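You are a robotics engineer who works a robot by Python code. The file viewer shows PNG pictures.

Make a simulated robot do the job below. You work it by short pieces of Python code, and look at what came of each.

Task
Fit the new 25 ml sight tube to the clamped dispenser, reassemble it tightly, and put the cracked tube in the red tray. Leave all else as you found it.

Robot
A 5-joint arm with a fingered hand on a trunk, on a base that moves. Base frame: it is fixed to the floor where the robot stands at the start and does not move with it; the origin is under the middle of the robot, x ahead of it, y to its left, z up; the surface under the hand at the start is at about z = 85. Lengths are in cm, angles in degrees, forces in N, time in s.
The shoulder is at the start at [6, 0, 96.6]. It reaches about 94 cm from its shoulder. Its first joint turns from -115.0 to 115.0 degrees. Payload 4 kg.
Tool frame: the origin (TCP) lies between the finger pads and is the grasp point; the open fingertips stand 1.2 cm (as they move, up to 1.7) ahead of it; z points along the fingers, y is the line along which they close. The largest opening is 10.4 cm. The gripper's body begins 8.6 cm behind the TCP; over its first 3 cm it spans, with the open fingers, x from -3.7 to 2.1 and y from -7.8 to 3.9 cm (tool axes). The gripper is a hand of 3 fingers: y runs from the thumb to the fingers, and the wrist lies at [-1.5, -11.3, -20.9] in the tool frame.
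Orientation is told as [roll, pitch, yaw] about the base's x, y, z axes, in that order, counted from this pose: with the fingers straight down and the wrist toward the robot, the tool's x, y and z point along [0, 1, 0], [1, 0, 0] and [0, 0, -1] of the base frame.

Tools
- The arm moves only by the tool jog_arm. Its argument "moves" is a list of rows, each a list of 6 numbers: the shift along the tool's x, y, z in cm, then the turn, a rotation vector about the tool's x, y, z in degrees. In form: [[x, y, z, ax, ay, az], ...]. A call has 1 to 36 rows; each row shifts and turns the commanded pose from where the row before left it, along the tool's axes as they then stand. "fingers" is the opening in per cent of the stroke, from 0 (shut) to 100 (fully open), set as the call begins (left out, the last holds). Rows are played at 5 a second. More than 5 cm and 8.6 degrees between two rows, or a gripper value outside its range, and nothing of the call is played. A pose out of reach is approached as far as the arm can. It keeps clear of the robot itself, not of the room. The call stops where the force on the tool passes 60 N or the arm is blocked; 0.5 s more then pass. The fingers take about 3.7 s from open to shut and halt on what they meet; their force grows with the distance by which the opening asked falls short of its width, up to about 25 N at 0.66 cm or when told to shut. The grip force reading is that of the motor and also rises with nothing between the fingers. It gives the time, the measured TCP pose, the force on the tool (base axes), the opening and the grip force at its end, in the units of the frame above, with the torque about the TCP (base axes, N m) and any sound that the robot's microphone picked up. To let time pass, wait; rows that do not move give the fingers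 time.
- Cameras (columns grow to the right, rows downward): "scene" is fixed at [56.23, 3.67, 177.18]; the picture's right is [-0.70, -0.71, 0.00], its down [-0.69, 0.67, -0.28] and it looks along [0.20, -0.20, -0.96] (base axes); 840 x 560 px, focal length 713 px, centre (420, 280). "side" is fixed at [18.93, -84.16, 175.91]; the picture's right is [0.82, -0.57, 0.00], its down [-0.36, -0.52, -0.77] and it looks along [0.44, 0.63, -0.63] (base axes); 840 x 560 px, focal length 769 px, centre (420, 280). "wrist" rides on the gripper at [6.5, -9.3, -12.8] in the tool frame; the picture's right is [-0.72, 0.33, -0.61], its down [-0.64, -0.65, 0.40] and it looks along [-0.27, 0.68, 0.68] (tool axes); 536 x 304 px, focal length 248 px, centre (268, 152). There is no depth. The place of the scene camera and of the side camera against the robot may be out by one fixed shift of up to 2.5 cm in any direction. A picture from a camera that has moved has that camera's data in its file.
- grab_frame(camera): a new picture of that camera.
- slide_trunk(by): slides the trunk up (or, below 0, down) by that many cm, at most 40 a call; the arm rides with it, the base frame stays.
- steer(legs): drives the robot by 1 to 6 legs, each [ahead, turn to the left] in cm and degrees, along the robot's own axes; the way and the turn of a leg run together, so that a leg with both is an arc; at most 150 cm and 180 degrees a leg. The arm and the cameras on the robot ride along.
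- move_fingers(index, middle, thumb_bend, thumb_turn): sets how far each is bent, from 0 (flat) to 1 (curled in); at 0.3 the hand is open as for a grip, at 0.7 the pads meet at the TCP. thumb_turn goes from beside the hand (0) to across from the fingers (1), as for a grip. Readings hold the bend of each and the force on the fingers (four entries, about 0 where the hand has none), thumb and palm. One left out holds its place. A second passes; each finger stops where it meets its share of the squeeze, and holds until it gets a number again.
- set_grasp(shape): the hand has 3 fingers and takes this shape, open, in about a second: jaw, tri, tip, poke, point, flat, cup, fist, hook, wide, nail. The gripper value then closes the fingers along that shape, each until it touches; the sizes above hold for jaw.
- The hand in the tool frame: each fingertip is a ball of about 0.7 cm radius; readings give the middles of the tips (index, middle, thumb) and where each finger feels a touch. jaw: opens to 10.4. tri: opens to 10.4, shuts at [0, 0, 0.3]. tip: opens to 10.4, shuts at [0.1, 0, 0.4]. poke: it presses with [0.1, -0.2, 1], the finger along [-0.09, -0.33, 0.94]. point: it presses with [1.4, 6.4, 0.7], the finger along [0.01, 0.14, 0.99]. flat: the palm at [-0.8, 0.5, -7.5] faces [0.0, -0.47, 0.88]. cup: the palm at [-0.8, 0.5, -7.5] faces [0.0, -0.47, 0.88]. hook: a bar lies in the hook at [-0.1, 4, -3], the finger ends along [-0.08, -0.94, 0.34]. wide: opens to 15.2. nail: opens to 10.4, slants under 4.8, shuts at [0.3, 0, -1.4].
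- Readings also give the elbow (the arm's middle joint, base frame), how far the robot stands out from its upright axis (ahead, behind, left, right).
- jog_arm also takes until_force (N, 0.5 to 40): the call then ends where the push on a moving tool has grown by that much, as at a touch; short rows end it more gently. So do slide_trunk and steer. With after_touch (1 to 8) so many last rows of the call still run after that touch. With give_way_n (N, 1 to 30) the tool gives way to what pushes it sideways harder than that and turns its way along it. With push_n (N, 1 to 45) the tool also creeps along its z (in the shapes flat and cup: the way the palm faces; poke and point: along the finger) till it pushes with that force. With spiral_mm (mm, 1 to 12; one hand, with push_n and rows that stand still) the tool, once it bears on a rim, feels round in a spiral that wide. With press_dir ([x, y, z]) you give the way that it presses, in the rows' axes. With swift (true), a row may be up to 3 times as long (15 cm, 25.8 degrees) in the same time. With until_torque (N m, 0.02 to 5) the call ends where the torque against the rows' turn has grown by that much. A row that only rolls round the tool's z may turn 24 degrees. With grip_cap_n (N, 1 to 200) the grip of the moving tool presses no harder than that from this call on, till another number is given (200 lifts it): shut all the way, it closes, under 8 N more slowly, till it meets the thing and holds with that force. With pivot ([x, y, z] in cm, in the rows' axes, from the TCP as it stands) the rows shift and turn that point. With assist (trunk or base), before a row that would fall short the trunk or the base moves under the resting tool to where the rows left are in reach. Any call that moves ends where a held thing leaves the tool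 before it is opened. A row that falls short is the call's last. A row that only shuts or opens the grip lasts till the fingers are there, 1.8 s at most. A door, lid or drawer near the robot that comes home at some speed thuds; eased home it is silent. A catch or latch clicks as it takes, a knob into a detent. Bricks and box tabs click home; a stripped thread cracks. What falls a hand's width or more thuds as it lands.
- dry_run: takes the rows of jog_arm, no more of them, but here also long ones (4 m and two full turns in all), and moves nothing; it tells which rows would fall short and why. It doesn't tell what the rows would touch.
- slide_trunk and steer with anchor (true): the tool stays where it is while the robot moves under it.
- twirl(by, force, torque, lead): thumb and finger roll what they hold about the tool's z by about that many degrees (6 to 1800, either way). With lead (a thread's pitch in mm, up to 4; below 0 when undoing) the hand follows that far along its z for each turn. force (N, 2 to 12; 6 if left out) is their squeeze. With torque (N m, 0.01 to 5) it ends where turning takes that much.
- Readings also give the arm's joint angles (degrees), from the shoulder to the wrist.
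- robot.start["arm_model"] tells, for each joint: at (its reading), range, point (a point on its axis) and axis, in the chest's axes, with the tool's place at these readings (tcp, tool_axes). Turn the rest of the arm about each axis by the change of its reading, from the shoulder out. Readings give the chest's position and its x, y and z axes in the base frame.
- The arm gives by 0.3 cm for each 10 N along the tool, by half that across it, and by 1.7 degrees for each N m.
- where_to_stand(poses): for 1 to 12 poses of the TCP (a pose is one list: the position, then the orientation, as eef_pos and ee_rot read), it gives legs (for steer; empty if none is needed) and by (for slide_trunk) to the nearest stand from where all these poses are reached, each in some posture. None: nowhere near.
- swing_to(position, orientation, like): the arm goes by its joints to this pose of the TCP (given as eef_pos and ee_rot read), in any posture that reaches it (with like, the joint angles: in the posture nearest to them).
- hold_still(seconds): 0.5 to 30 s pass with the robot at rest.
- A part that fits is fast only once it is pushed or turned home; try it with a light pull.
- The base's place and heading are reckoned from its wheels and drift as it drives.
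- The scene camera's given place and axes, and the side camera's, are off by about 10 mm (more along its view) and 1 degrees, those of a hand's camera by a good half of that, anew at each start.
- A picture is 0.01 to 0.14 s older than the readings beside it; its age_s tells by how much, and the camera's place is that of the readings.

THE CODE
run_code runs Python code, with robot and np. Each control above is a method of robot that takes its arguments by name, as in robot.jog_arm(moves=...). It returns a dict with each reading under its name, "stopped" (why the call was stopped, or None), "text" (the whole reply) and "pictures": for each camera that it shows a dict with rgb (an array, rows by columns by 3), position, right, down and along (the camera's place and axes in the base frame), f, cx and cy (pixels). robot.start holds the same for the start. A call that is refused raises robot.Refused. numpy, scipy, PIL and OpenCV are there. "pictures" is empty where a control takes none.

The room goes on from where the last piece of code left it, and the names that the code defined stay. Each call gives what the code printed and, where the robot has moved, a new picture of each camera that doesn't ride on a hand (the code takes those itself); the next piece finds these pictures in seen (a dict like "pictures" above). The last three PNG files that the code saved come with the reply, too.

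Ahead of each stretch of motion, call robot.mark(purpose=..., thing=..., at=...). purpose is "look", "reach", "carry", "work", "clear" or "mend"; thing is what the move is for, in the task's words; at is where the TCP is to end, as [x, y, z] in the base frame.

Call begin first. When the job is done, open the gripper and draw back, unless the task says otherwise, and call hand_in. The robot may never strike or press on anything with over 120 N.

Request:
begin()

```text
The code runs in /workdir/runs/start0.
clock: 0.0
eef_pos: [58.11, -34.18, 101.98]
ee_rot: [-0.2, 0.0, -34.5]
ft_force: [0.1, -0.4, -0.3]
moment: [0.02, -0.01, 0.01]
width: 10.37
gripper_force: 0.1
shape: jaw
bend: [0.3, 0.3, 0.3, 0.97]
finger forces: [0.0, 0.1, 0.1, 0.0, 0.0, 0.0]
fingertips: [[0.68, 5.88, 0.27], [-1.1, 5.88, 0.31], [0.04, -5.88, 0.25]]
joint angles: [34.8, 20.9, 0.0, 81.8, 0.0, 40.3, -0.4]
elbow: [18.61, -8.86, 126.78]
trunk travel left (down, up): [-47.9, 51.1]
robot x, y, heading: [0.05, -0.07, -0.0]
stands out: [64.3, 28.6, 32.6, 40.3]
chest position: [-0.09, -0.12, 96.56]
chest axes: [[1.0, 0.0, 0.0], [0.0, 1.0, 0.0], [0.0, 0.0, 1.0]]
at 0 s; pictures: scene, side
```

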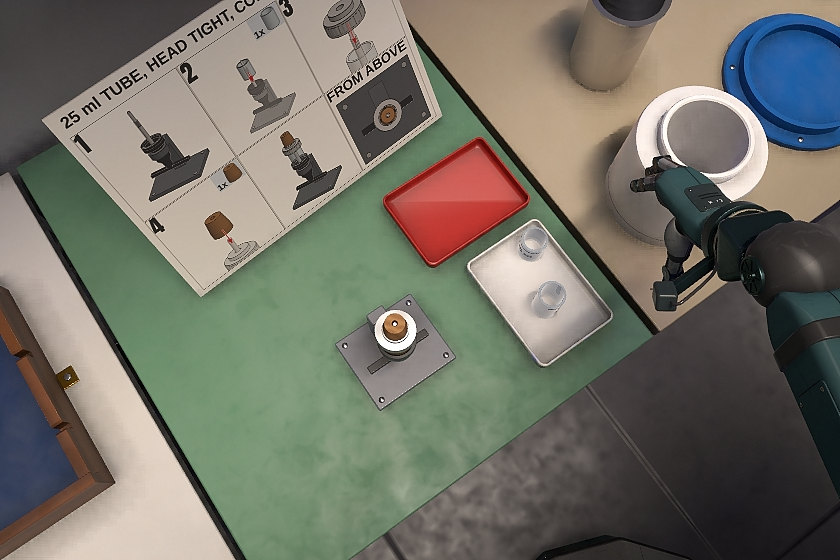

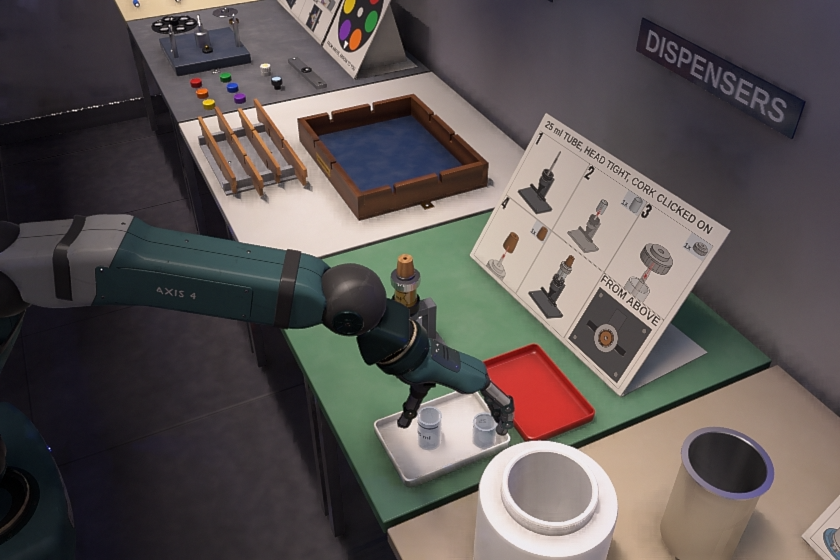

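```python
from PIL import Image
import cv2, json
print(robot.start.keys())
print(robot.start['arm_model'])
P=robot.start['pictures']
for k,v in P.items():
    print(k,{a:b for a,b in v.items() if a!='rgb'})
def crop(p,box,s,name):
    im=Image.fromarray(p['rgb'] if isinstance(p,dict) else p).crop(box)
    im=im.resize((int(im.width*s),int(im.height*s)),Image.LANCZOS); im.save(name)
crop(P['side'],(460,100,740,400),4,'a.png')
crop(P['scene'],(30,0,450,300),3,'b.png')
w=robot.grab_frame(camera='wrist')
print(w.keys())
print(w['text'])
crop(w['pictures']['wrist'],(0,0,536,304),2,'c.png')
```

```text
dict_keys(['stopped', 'text', 'clock', 'eef_pos', 'ee_rot', 'ft_force', 'moment', 'width', 'gripper_force', 'shape', 'bend', 'finger forces', 'fingertips', 'joint angles', 'elbow', 'trunk travel left (down, up)', 'robot x, y, heading', 'stands out', 'chest position', 'chest axes', 'pictures', 'arm_model'])
{'at': [34.81, 20.86, 0.0, 81.79, 0.0, 40.35, -0.36], 'range': [[-112.0, 112.0], [-18.0, 155.0], [0.0, 0.0], [2.0, 147.0], [0.0, 0.0], [-115.0, 115.0], [-172.0, 172.0]], 'point': [[6.0, 0.0, -9.99], [6.0, 0.0, 0.01], [8.97, -2.07, 9.52], [18.79, -8.89, 30.39], [28.55, -15.68, 31.55], [47.87, -29.11, 26.27], [51.33, -31.52, 20.68]], 'axis': [[0.0, 0.0, -1.0], [0.5709, 0.821, 0.0], [0.0, 0.0, 0.0], [0.5709, 0.821, 0.0], [0.0, 0.0, 0.0], [0.5709, 0.821, 0.0], [0.4941, -0.3435, -0.7986]], 'slides': [False, False, False, False, False, False, False], 'tcp': [58.03, -34.36, 5.34], 'tool_axes': [[0.5668, 0.8238, -0.0037], [0.8239, -0.5668, 0.0], [-0.0021, -0.0031, -1.0]]}
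scene {'position': array([ 56.23,   3.67, 177.18]), 'right': array([-0.6992, -0.7149,  0.    ]), 'down': array([-0.6857,  0.6706, -0.283 ]), 'along': array([ 0.2023, -0.1979, -0.9591]), 'f': 713.0, 'cx': 420.0, 'cy': 280.0, 'age_s': 0.041}
wrist {'position': array([ 54.15, -23.63, 114.78]), 'right': array([-0.1373, -0.7751,  0.6168]), 'down': array([-0.9025, -0.1587, -0.4003]), 'along': array([ 0.4081, -0.6116, -0.6777]), 'f': 248.2, 'cx': 268.0, 'cy': 152.0, 'age_s': 0.034}
side {'position': array([ 18.93, -84.16, 175.91]), 'right': array([ 0.8182, -0.5749,  0.    ]), 'down': array([-0.3643, -0.5185, -0.7736]), 'along': array([ 0.4448,  0.633 , -0.6337]), 'f': 769.3, 'cx': 420.0, 'cy': 280.0, 'age_s': 0.049}
dict_keys(['stopped', 'text', 'taken', 'pictures'])
taken
at 0 s; pictures: a.png, b.png, c.png
```

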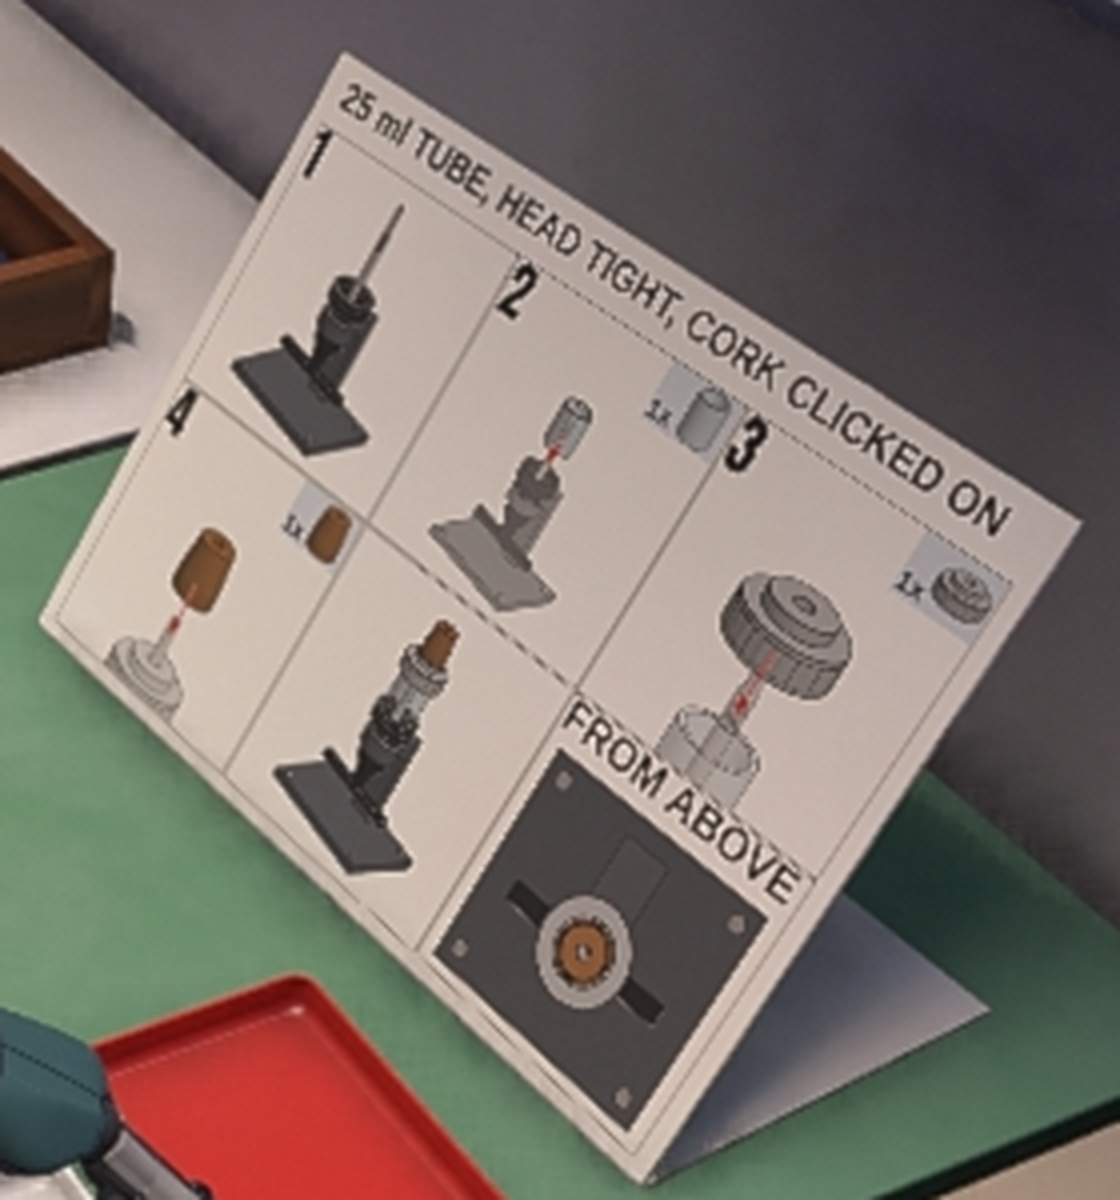

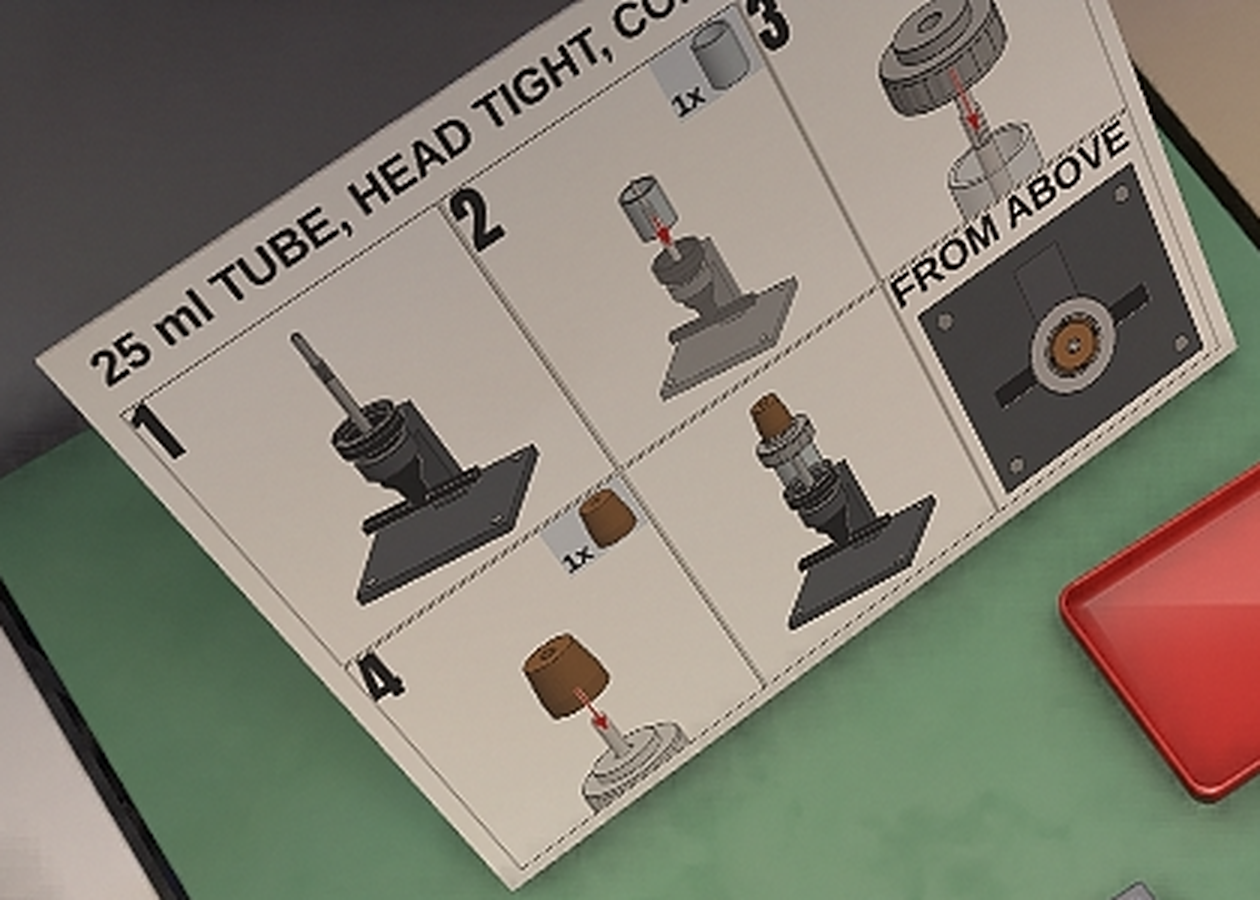

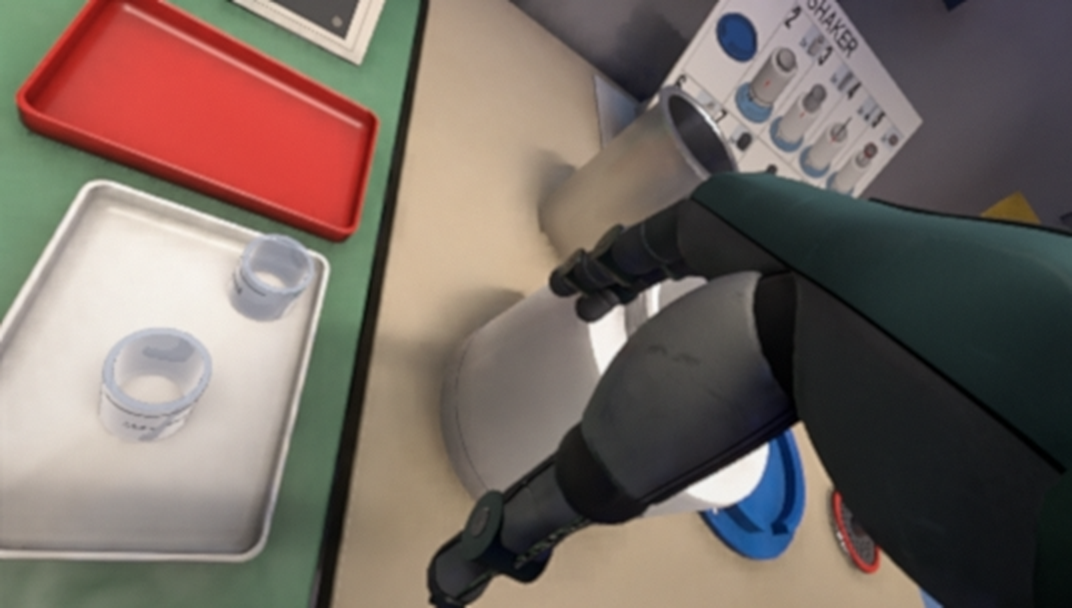

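```python
def avg(cam,n=6):
    fr=[robot.grab_frame(camera=cam)['pictures'][cam] for i in range(n)]
    p=dict(fr[0]); p['rgb']=np.mean([f['rgb'].astype(float) for f in fr],0).round().astype(np.uint8); return p
S0=avg('scene');D0=avg('side');W0=avg('wrist')
crop(S0,(320,200,640,420),4,'a.png')
crop(D0,(360,230,540,490),5,'b.png')
crop(W0,(20,90,200,250),6,'c.png')
```

```text
at 0 s; pictures: a.png, b.png, c.png
```

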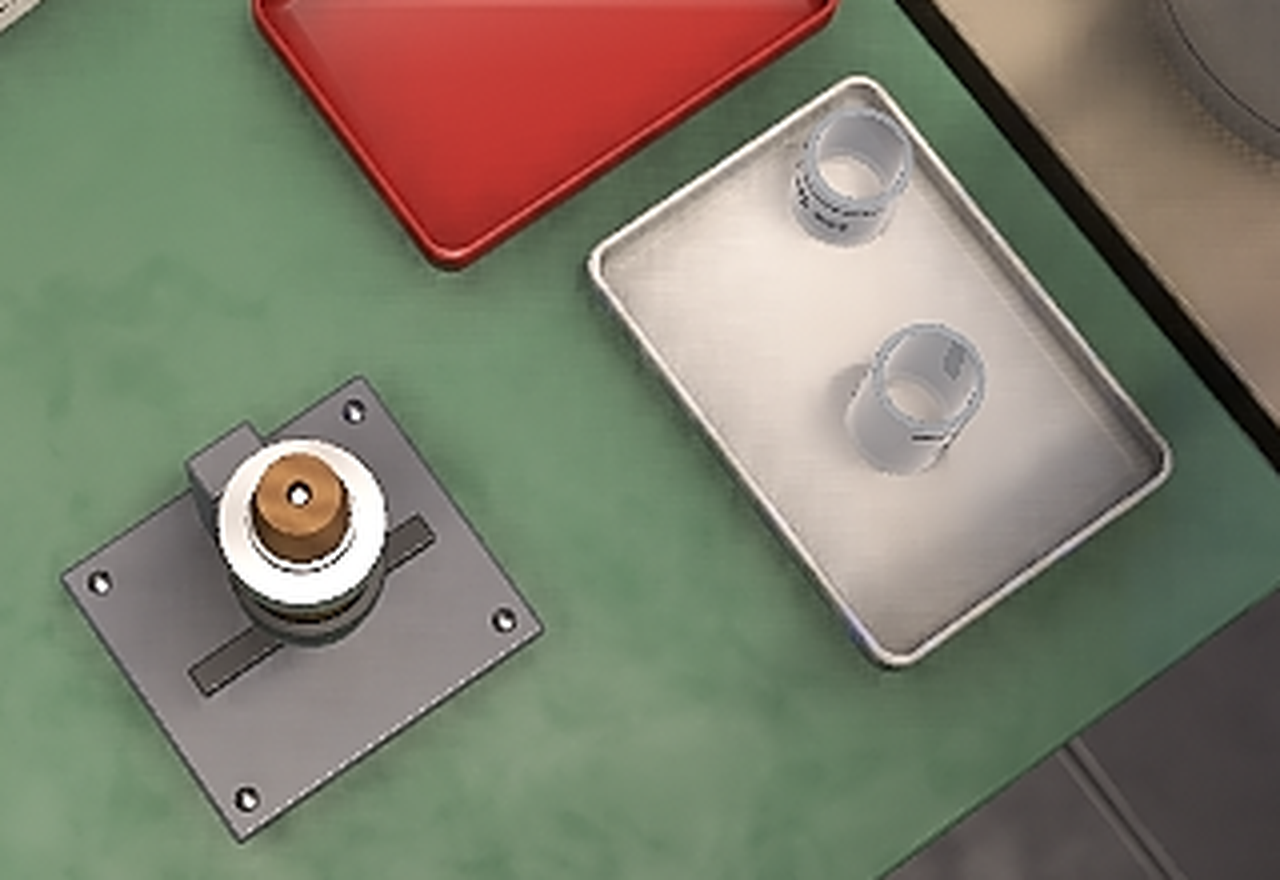

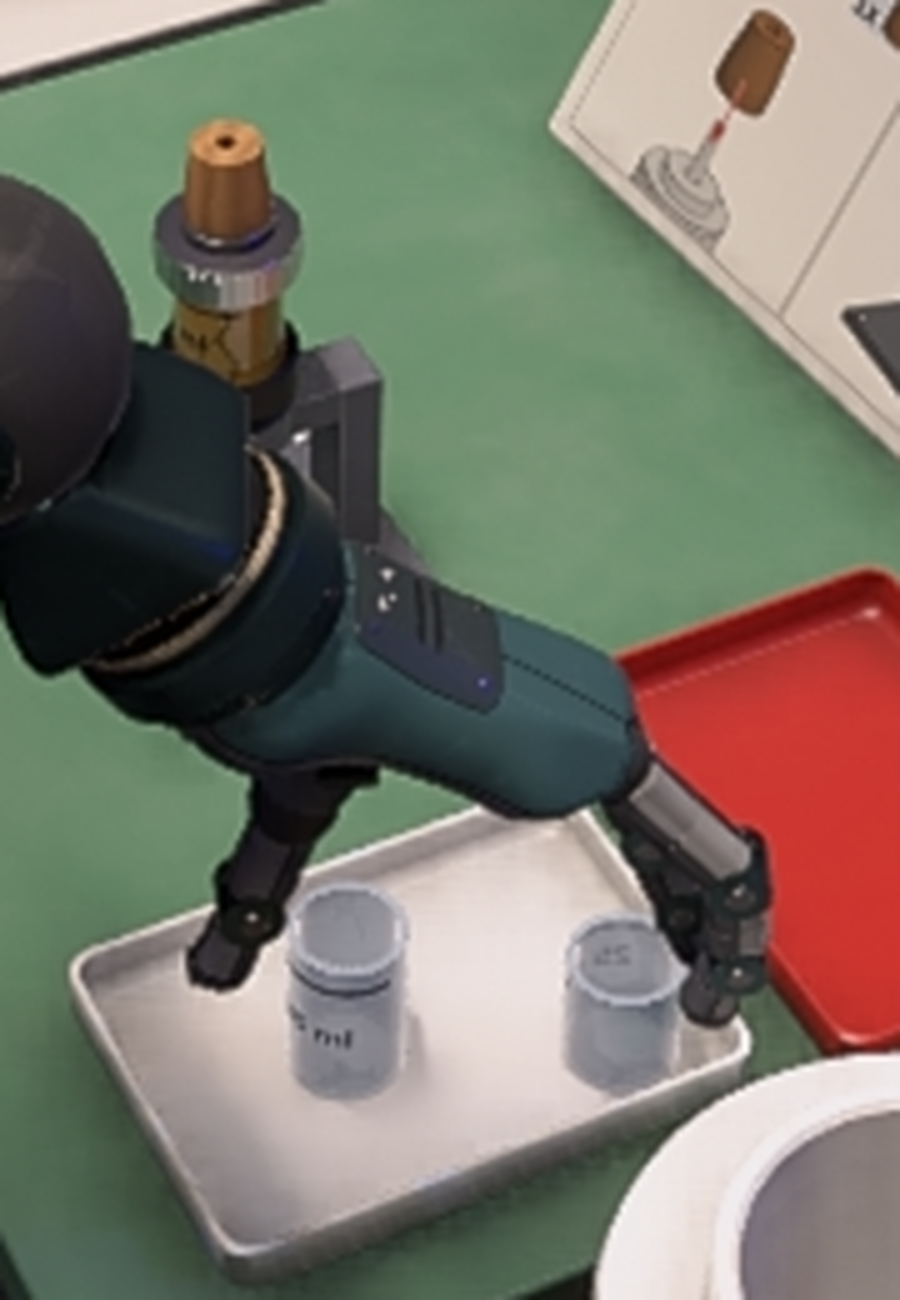

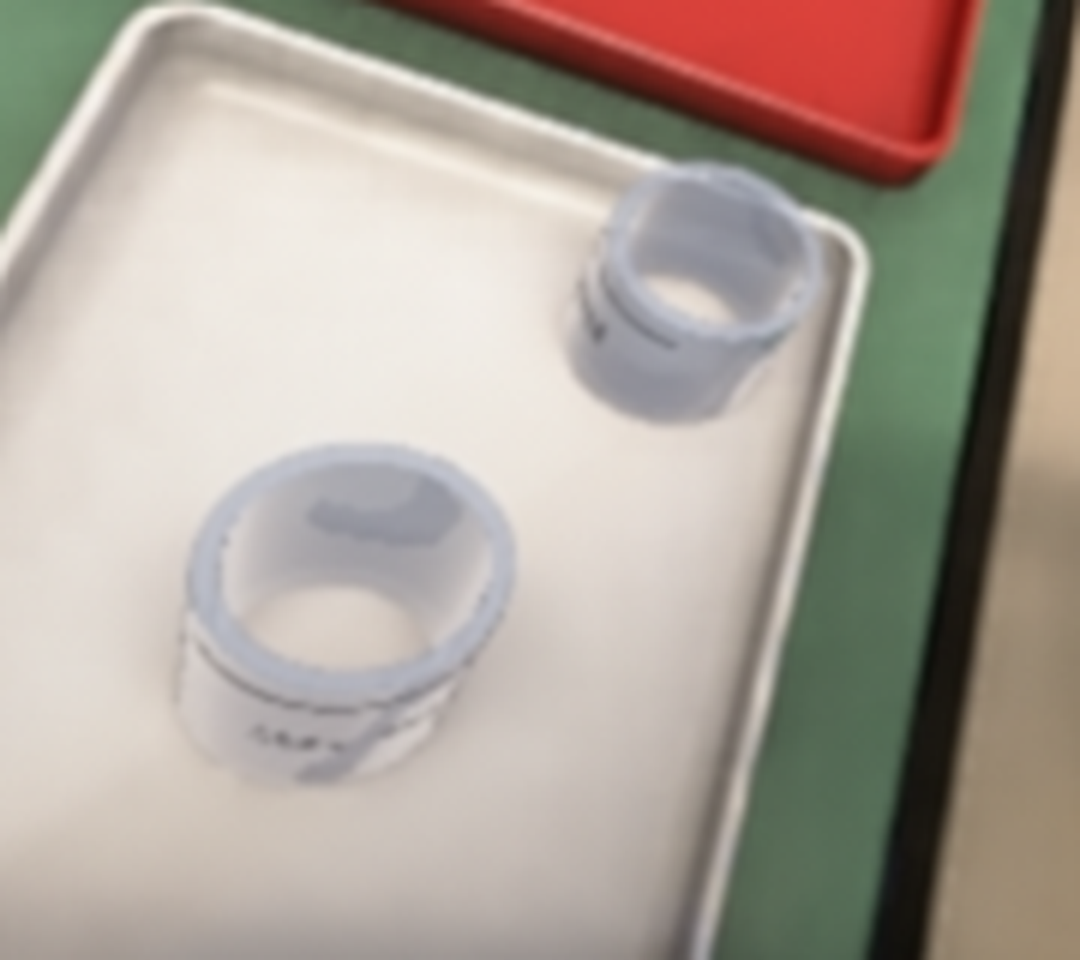

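```python
def ray(p,u,v):
    d=p['along']+p['right']*(u-p['cx'])/p['f']+p['down']*(v-p['cy'])/p['f']
    return np.array(p['position'],float),d/np.linalg.norm(d)
def onz(p,u,v,z):
    o,d=ray(p,u,v); return o+d*(z-o[2])/d[2]
def tri(*obs):
    A=np.zeros((3,3));b=np.zeros(3);rs=[]
    for p,u,v in obs:
        o,d=ray(p,u,v);M=np.eye(3)-np.outer(d,d);A+=M;b+=M@o;rs.append((o,M))
    x=np.linalg.solve(A,b);return x.round(2),[round(np.linalg.norm(M@(x-o)),2) for o,M in rs]
def proj(p,X):
    d=np.array(X,float)-p['position'];z=d@p['along']
    return np.stack([p['cx']+p['f']*(d@p['right'])/z,p['cy']+p['f']*(d@p['down'])/z],-1)
print('cork top',tri((S0,320+300/4,200+494/4),(D0,360+226/5,230+142/5)))
print('short top',tri((S0,320+859/4,200+160/4),(D0,360+626/5,230+960/5)),tri((S0,320+859/4,200+160/4),(W0,20+712/6,90+252/6)),tri((D0,360+626/5,230+960/5),(W0,20+712/6,90+252/6)))
print('tall top',tri((S0,320+929/4,200+378/4),(D0,360+348/5,230+930/5)),tri((S0,320+929/4,200+378/4),(W0,20+352/6,90+570/6)),tri((D0,360+348/5,230+930/5),(W0,20+352/6,90+570/6)))
crop(S0,(505,215,565,275),14,'a.png')
crop(D0,(405,395,515,460),10,'b.png')
crop(D0,(380,245,445,345),10,'c.png')
```

```text
cork top (array([ 70.44,  -6.39, 103.69]), [np.float64(0.31), np.float64(0.31)])
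short top (array([ 68.59, -29.33,  88.91]), [np.float64(0.39), np.float64(0.39)]) (array([ 68.01, -28.53,  90.53]), [np.float64(0.01), np.float64(0.01)]) (array([ 69.37, -28.99,  88.21]), [np.float64(0.03), np.float64(0.03)])
tall top (array([ 61.82, -24.92,  90.61]), [np.float64(0.36), np.float64(0.36)]) (array([ 61.48, -24.34,  92.11]), [np.float64(0.1), np.float64(0.1)]) (array([ 62.41, -24.52,  89.89]), [np.float64(0.12), np.float64(0.12)])
at 0 s; pictures: a.png, b.png, c.png
```

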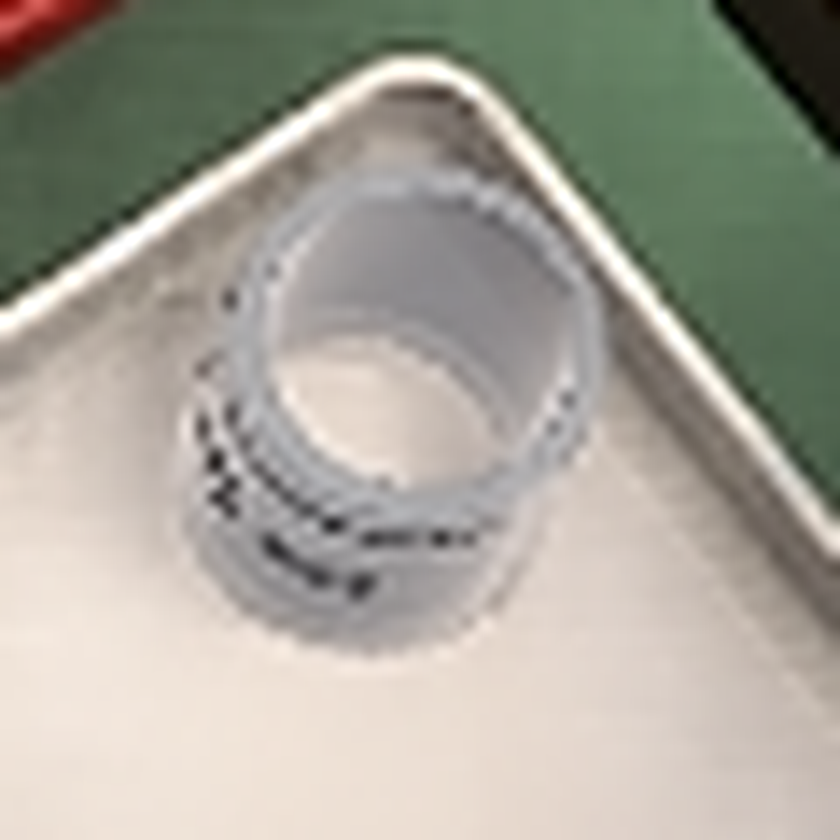

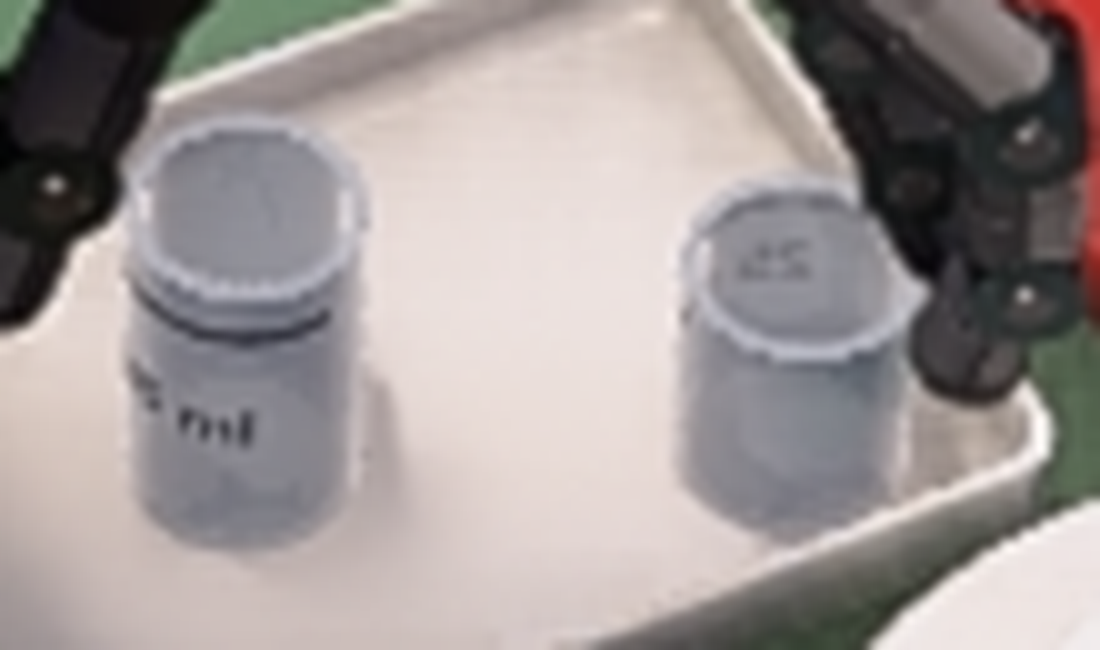

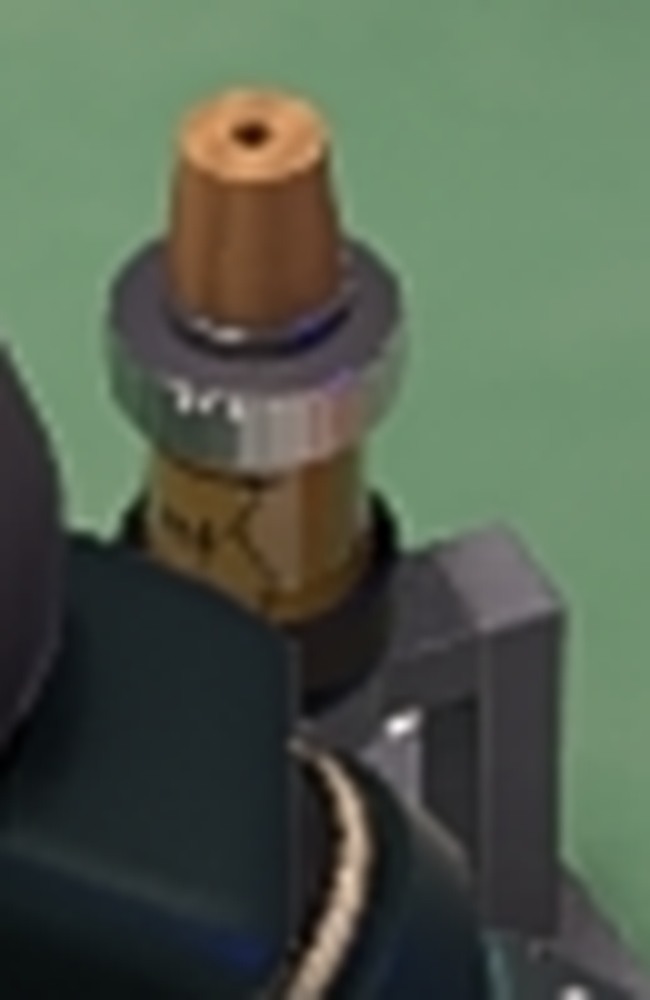

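```python
from scipy.spatial.transform import Rotation as Rot
R0=np.array([[0,1,0],[1,0,0],[0,0,-1.]])
def Rof(rpy): return Rot.from_euler('xyz',rpy,degrees=True).as_matrix()@R0
last=robot.start
LOG=[]
def yaw_at(p):
    c=np.array(last['chest position'])[:2]+6*np.array(last['chest axes'][0])[:2]
    d=np.array(p[:2])-c
    return np.degrees(np.arctan2(d[1],d[0])-np.arcsin(1.5/np.linalg.norm(d)))
def rows_for(pts,p0=None,R_0=None,orient=True):
    p=np.array(last['eef_pos'] if p0 is None else p0,float);R=Rof(last['ee_rot']) if R_0 is None else R_0
    rows=[]
    for q in pts:
        q=np.array(q,float);Rn=Rof([0,0,yaw_at(q)]) if orient else R
        rows.append([float(x) for x in np.r_[R.T@(q-p),Rot.from_matrix(R.T@Rn).as_rotvec(degrees=True)]])
        p=q;R=Rn
    return rows
def path(way,step=3.0,rad=3.0,p0=None):
    W=[np.array(last['eef_pos'] if p0 is None else p0,float)]+[np.array(w,float) for w in way]
    pts=[W[0]]
    for i in range(1,len(W)-1):
        a,b,c=W[i-1],W[i],W[i+1]
        r=min(rad,np.linalg.norm(a-b)/2,np.linalg.norm(c-b)/2)
        s=b+(a-b)/np.linalg.norm(a-b)*r;e=b+(c-b)/np.linalg.norm(c-b)*r
        for t in np.linspace(0,1,12): pts.append((1-t)**2*s+2*t*(1-t)*b+t*t*e)
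    pts.append(W[-1]);pts=np.array(pts)
    s=np.r_[0,np.cumsum(np.linalg.norm(np.diff(pts,axis=0),axis=1))]
    n=max(1,int(np.ceil(s[-1]/step)))
    w=np.ones(n) if n<3 else np.r_[0.33,0.67,np.ones(n-2),0.67,0.33]
    u=np.cumsum(w)/w.sum()*s[-1]
    return np.stack([np.interp(u,s,pts[:,k]) for k in range(3)],1)
def show(r):
    t=r['text']
    print('\n'.join(l for l in t.split('\n') if not l.startswith(('elbow','trunk travel','stands out','chest axes','robot x'))))
    print('--')
def rec(r,quiet=False):
    global last
    last=r;LOG.append({k:v for k,v in r.items() if k!='pictures'})
    if not quiet: show(r)
    return r
def go(way,step=3.0,rad=3.0,quiet=False,**kw):
    return rec(robot.jog_arm(moves=rows_for(path(way,step,rad)),**kw),quiet)
print(yaw_at(last['eef_pos']))
rows=rows_for(path([[60,-29,109],[70.3,-6.2,109.5]],3.5,5))
print(len(rows),robot.dry_run(moves=rows)['text'])
def tips(r): return np.array(r['eef_pos'])+np.array(r['fingertips'])@Rof(r['ee_rot']).T
def mark(p,X,box,s,name):
    im=np.array(Image.fromarray(p['rgb']).crop(box).resize((int((box[2]-box[0])*s),int((box[3]-box[1])*s)),Image.LANCZOS))
    im=(255*(im/255.)**0.6).astype(np.uint8)
    for u,v in np.atleast_2d(proj(p,X)): cv2.circle(im,(int(round((u-box[0])*s)),int(round((v-box[1])*s))),2,(255,0,0),-1)
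    Image.fromarray(im).save(name)
mark(S0,tips(last),(610,140,730,320),6,'a.png')
mark(D0,tips(last),(380,360,530,450),8,'b.png')
mark(W0,tips(last),(180,80,400,304),4,'c.png')
print('card corners',tri((S0,30+514/3,890/3),(D0,460+39/4,100+622/4)),tri((S0,30+1237/3,347/3),(D0,460+643/4,100+1185/4)),tri((S0,30+35/3,360/3),(D0,460+343/4,100+51/4)))
print('post',tri((S0,320+247/4,200+421/4),(D0,380+56.6,245+60.7)),tri((S0,320+187/4,200+461/4),(D0,380+50.2,245+52.0)))
```

```text
-34.50306419395611
12 every row is in reach
fingertips at the last pose, as now bent (base frame): [[76.1, -6.5, 109.2], [76.0, -8.2, 109.1], [64.4, -5.7, 109.3]]
card corners (array([94.63,  7.13, 85.12]), [np.float64(0.2), np.float64(0.2)]) (array([ 91.47, -35.16,  85.09]), [np.float64(0.38), np.float64(0.38)]) (array([109.68,   5.9 , 111.54]), [np.float64(0.13), np.float64(0.13)])
post (array([75.24, -8.25, 92.98]), [np.float64(0.3), np.float64(0.3)]) (array([75.54, -6.06, 93.17]), [np.float64(0.28), np.float64(0.28)])
at 0 s; pictures: scene, side, a.png, b.png, c.png
```

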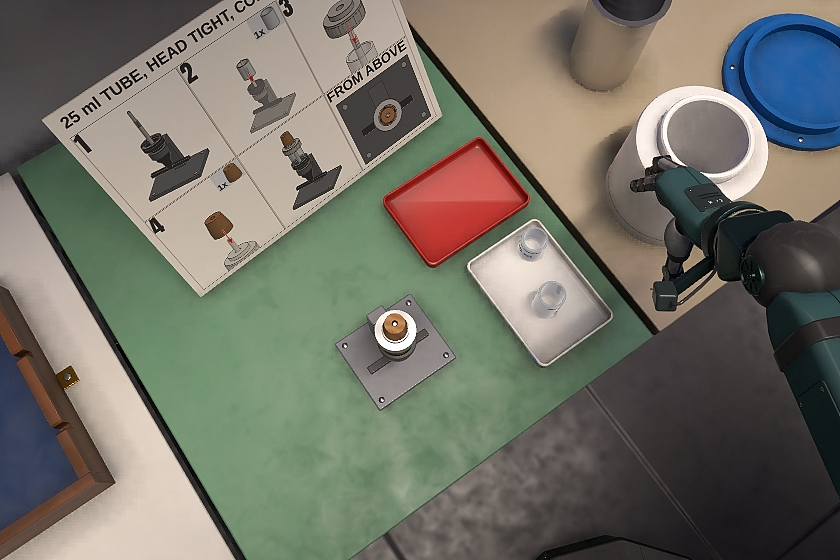

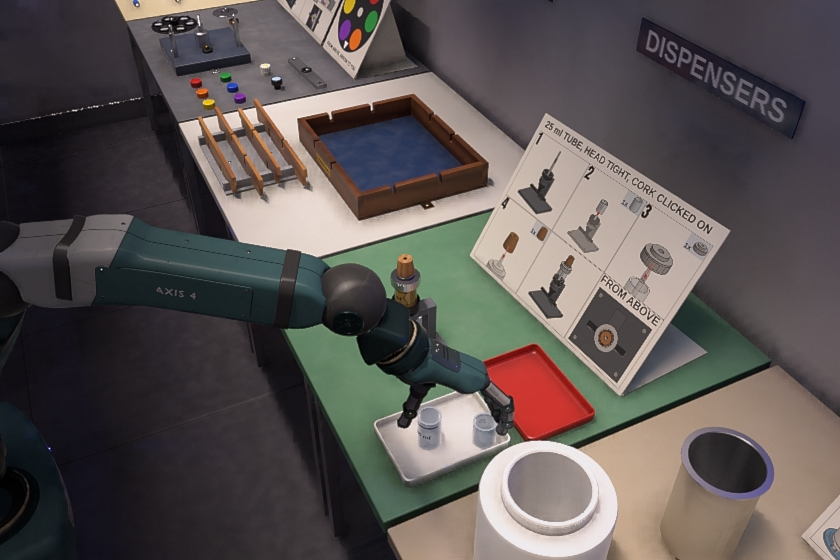

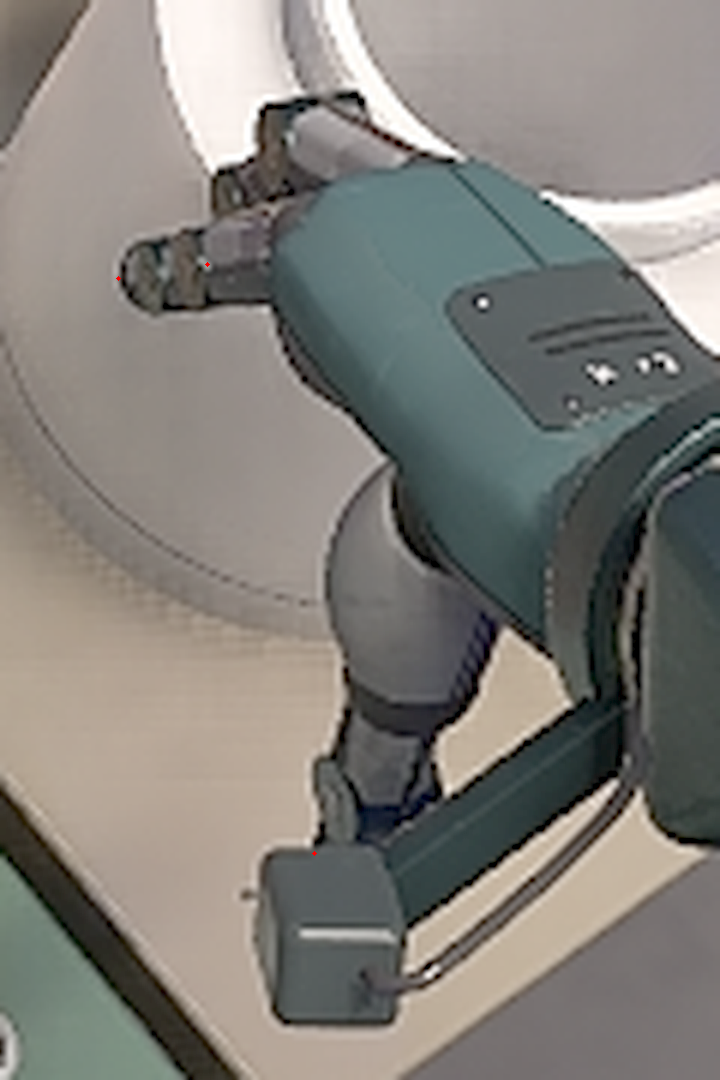

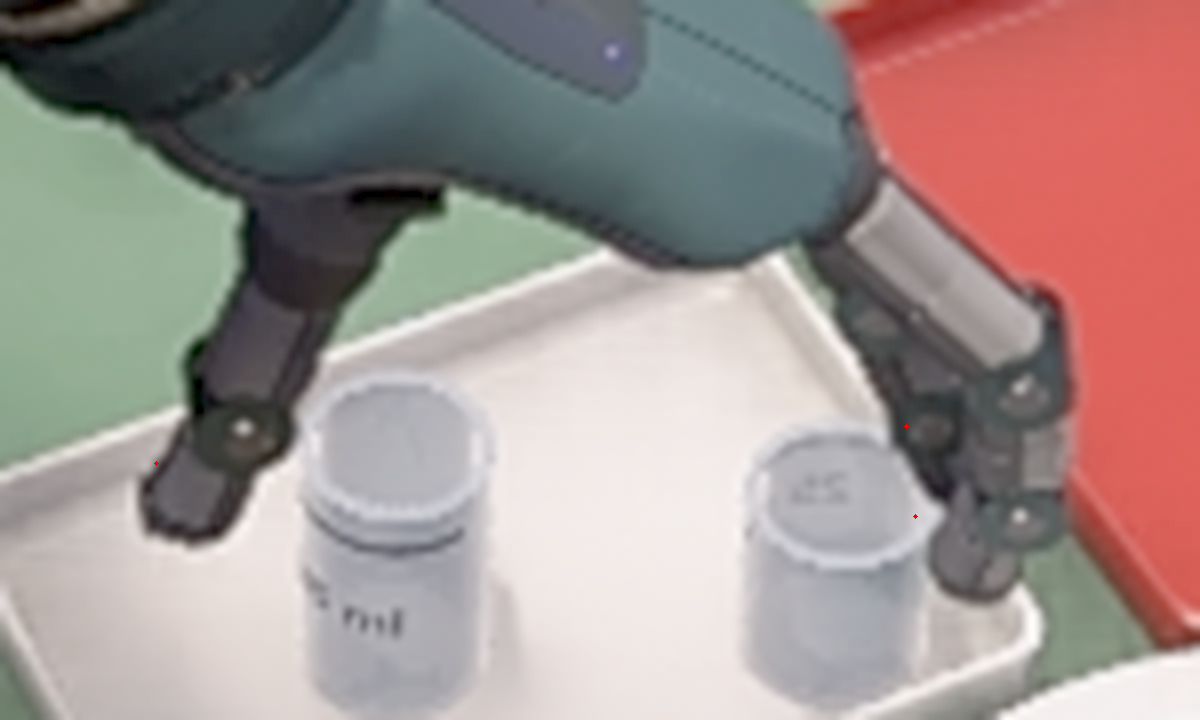

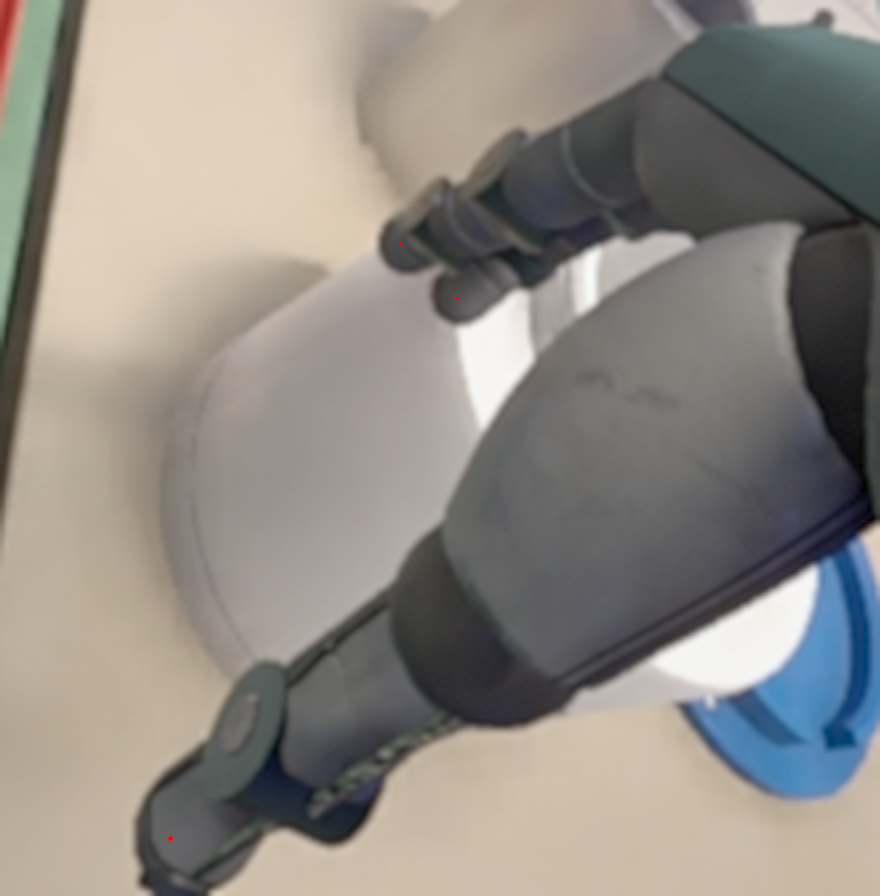

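```python
VIEWS=[dict(r=robot.start,W=W0,S=S0,D=D0)]
def snap(n=4):
    v=dict(r=last,W=avg('wrist',n),S=avg('scene',n),D=avg('side',n));VIEWS.append(v);print('view',len(VIEWS)-1);return v
robot.mark(purpose='reach',thing='cork',at=[69.9,-5.9,102.5])
go([[60,-29.5,108],[66.3,-14.5,110]],3.5,5,fingers=70)
v1=snap()
crop(v1['W'],(0,0,536,304),2.5,'a.png')
```

```text
clock: 2.3
eef_pos: [66.09, -14.74, 110.19]
ee_rot: [-0.1, 0.1, -14.8]
ft_force: [-0.2, -0.8, -0.6]
moment: [0.01, -0.01, -0.03]
width: 7.44
gripper_force: 0.1
shape: jaw
bend: [0.42, 0.42, 0.41, 0.99]
finger forces: [0.0, 0.0, 0.0, 0.0, 0.1, 0.1]
fingertips: [[0.61, 4.34, 0.39], [-1.02, 4.25, 0.34], [0.05, -4.37, 0.3]]
joint angles: [15.2, 20.2, 0.0, 69.5, 0.0, 53.4, -0.4]
joints allow a turn about the tool's z of: [0.0, 0.0]
chest position: [-0.09, -0.12, 96.56]
--
view 1
at 2 s; pictures: scene, side, a.png
```

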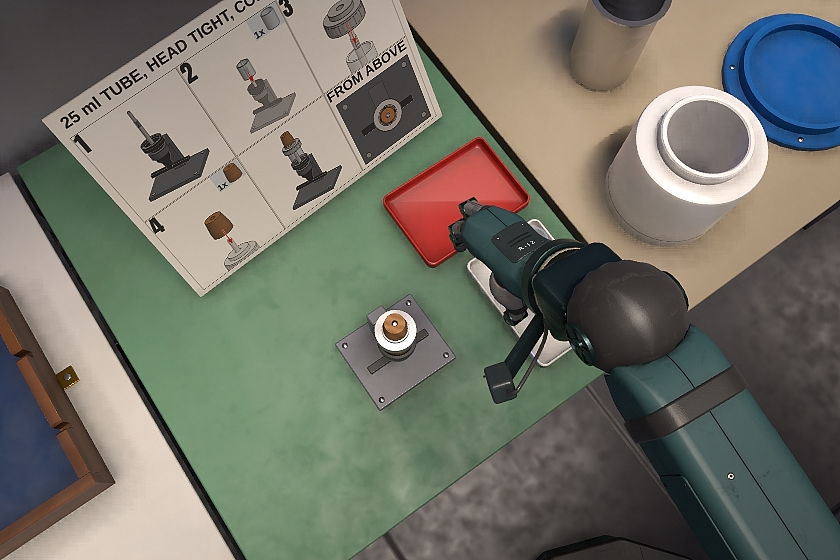

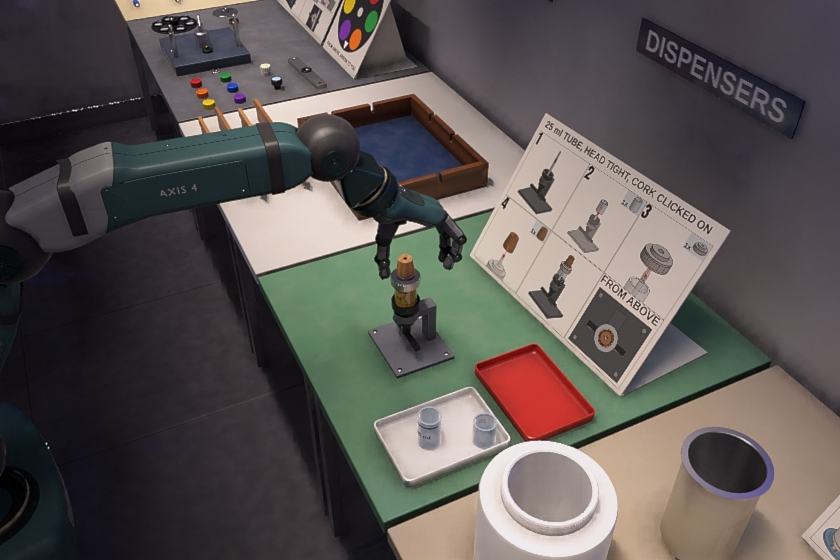

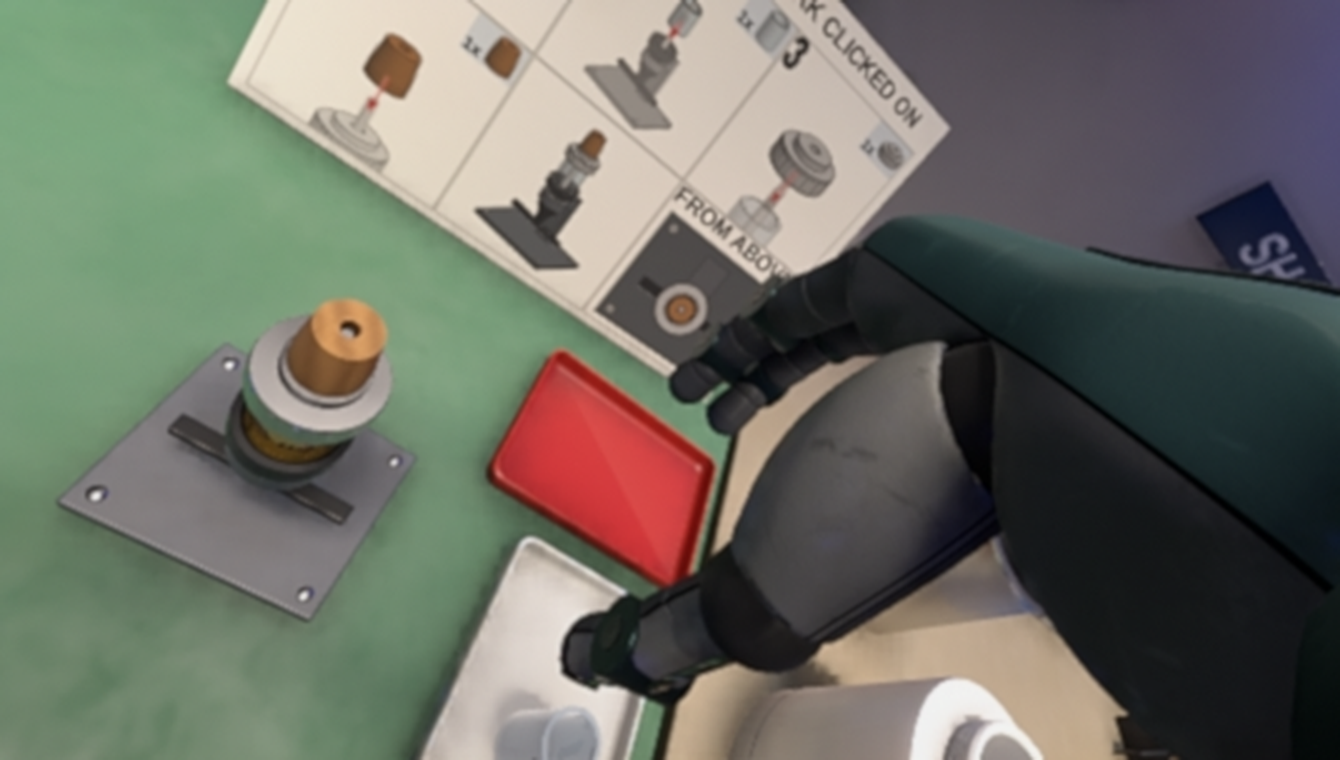

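```python
print(tri((v1['W'],350/2.5,329/2.5),(D0,405.2,258.4)),tri((v1['W'],350/2.5,329/2.5),(S0,395,323.5)))
go([[70.0,-5.6,107.5]],3.0,fingers=58)
v2=snap()
crop(v2['W'],(0,0,536,304),2.5,'a.png')
crop(v1['D'],(360,225,480,385),7,'b.png')
```

```text
(array([ 70.95,  -6.07, 103.32]), [np.float64(0.06), np.float64(0.06)]) (array([ 69.92,  -6.08, 104.92]), [np.float64(0.01), np.float64(0.01)])
clock: 4.1
eef_pos: [70.3, -5.43, 107.22]
ee_rot: [0.0, 0.0, -6.4]
ft_force: [0.2, 0.7, 0.9]
moment: [0.0, 0.01, 0.02]
width: 6.08
gripper_force: 0.0
shape: jaw
bend: [0.47, 0.47, 0.46, 1.0]
finger forces: [0.0, 0.1, 0.0, 0.0, 0.0, 0.0]
fingertips: [[0.6, 3.71, 0.45], [-1.12, 3.73, 0.39], [0.04, -3.78, 0.27]]
joint angles: [6.3, 24.6, 0.0, 67.8, 0.0, 50.6, 0.2]
joints allow a turn about the tool's z of: [0.0, 0.0]
chest position: [-0.09, -0.12, 96.56]
--
view 2
at 4 s; pictures: scene, side, a.png, b.png
```

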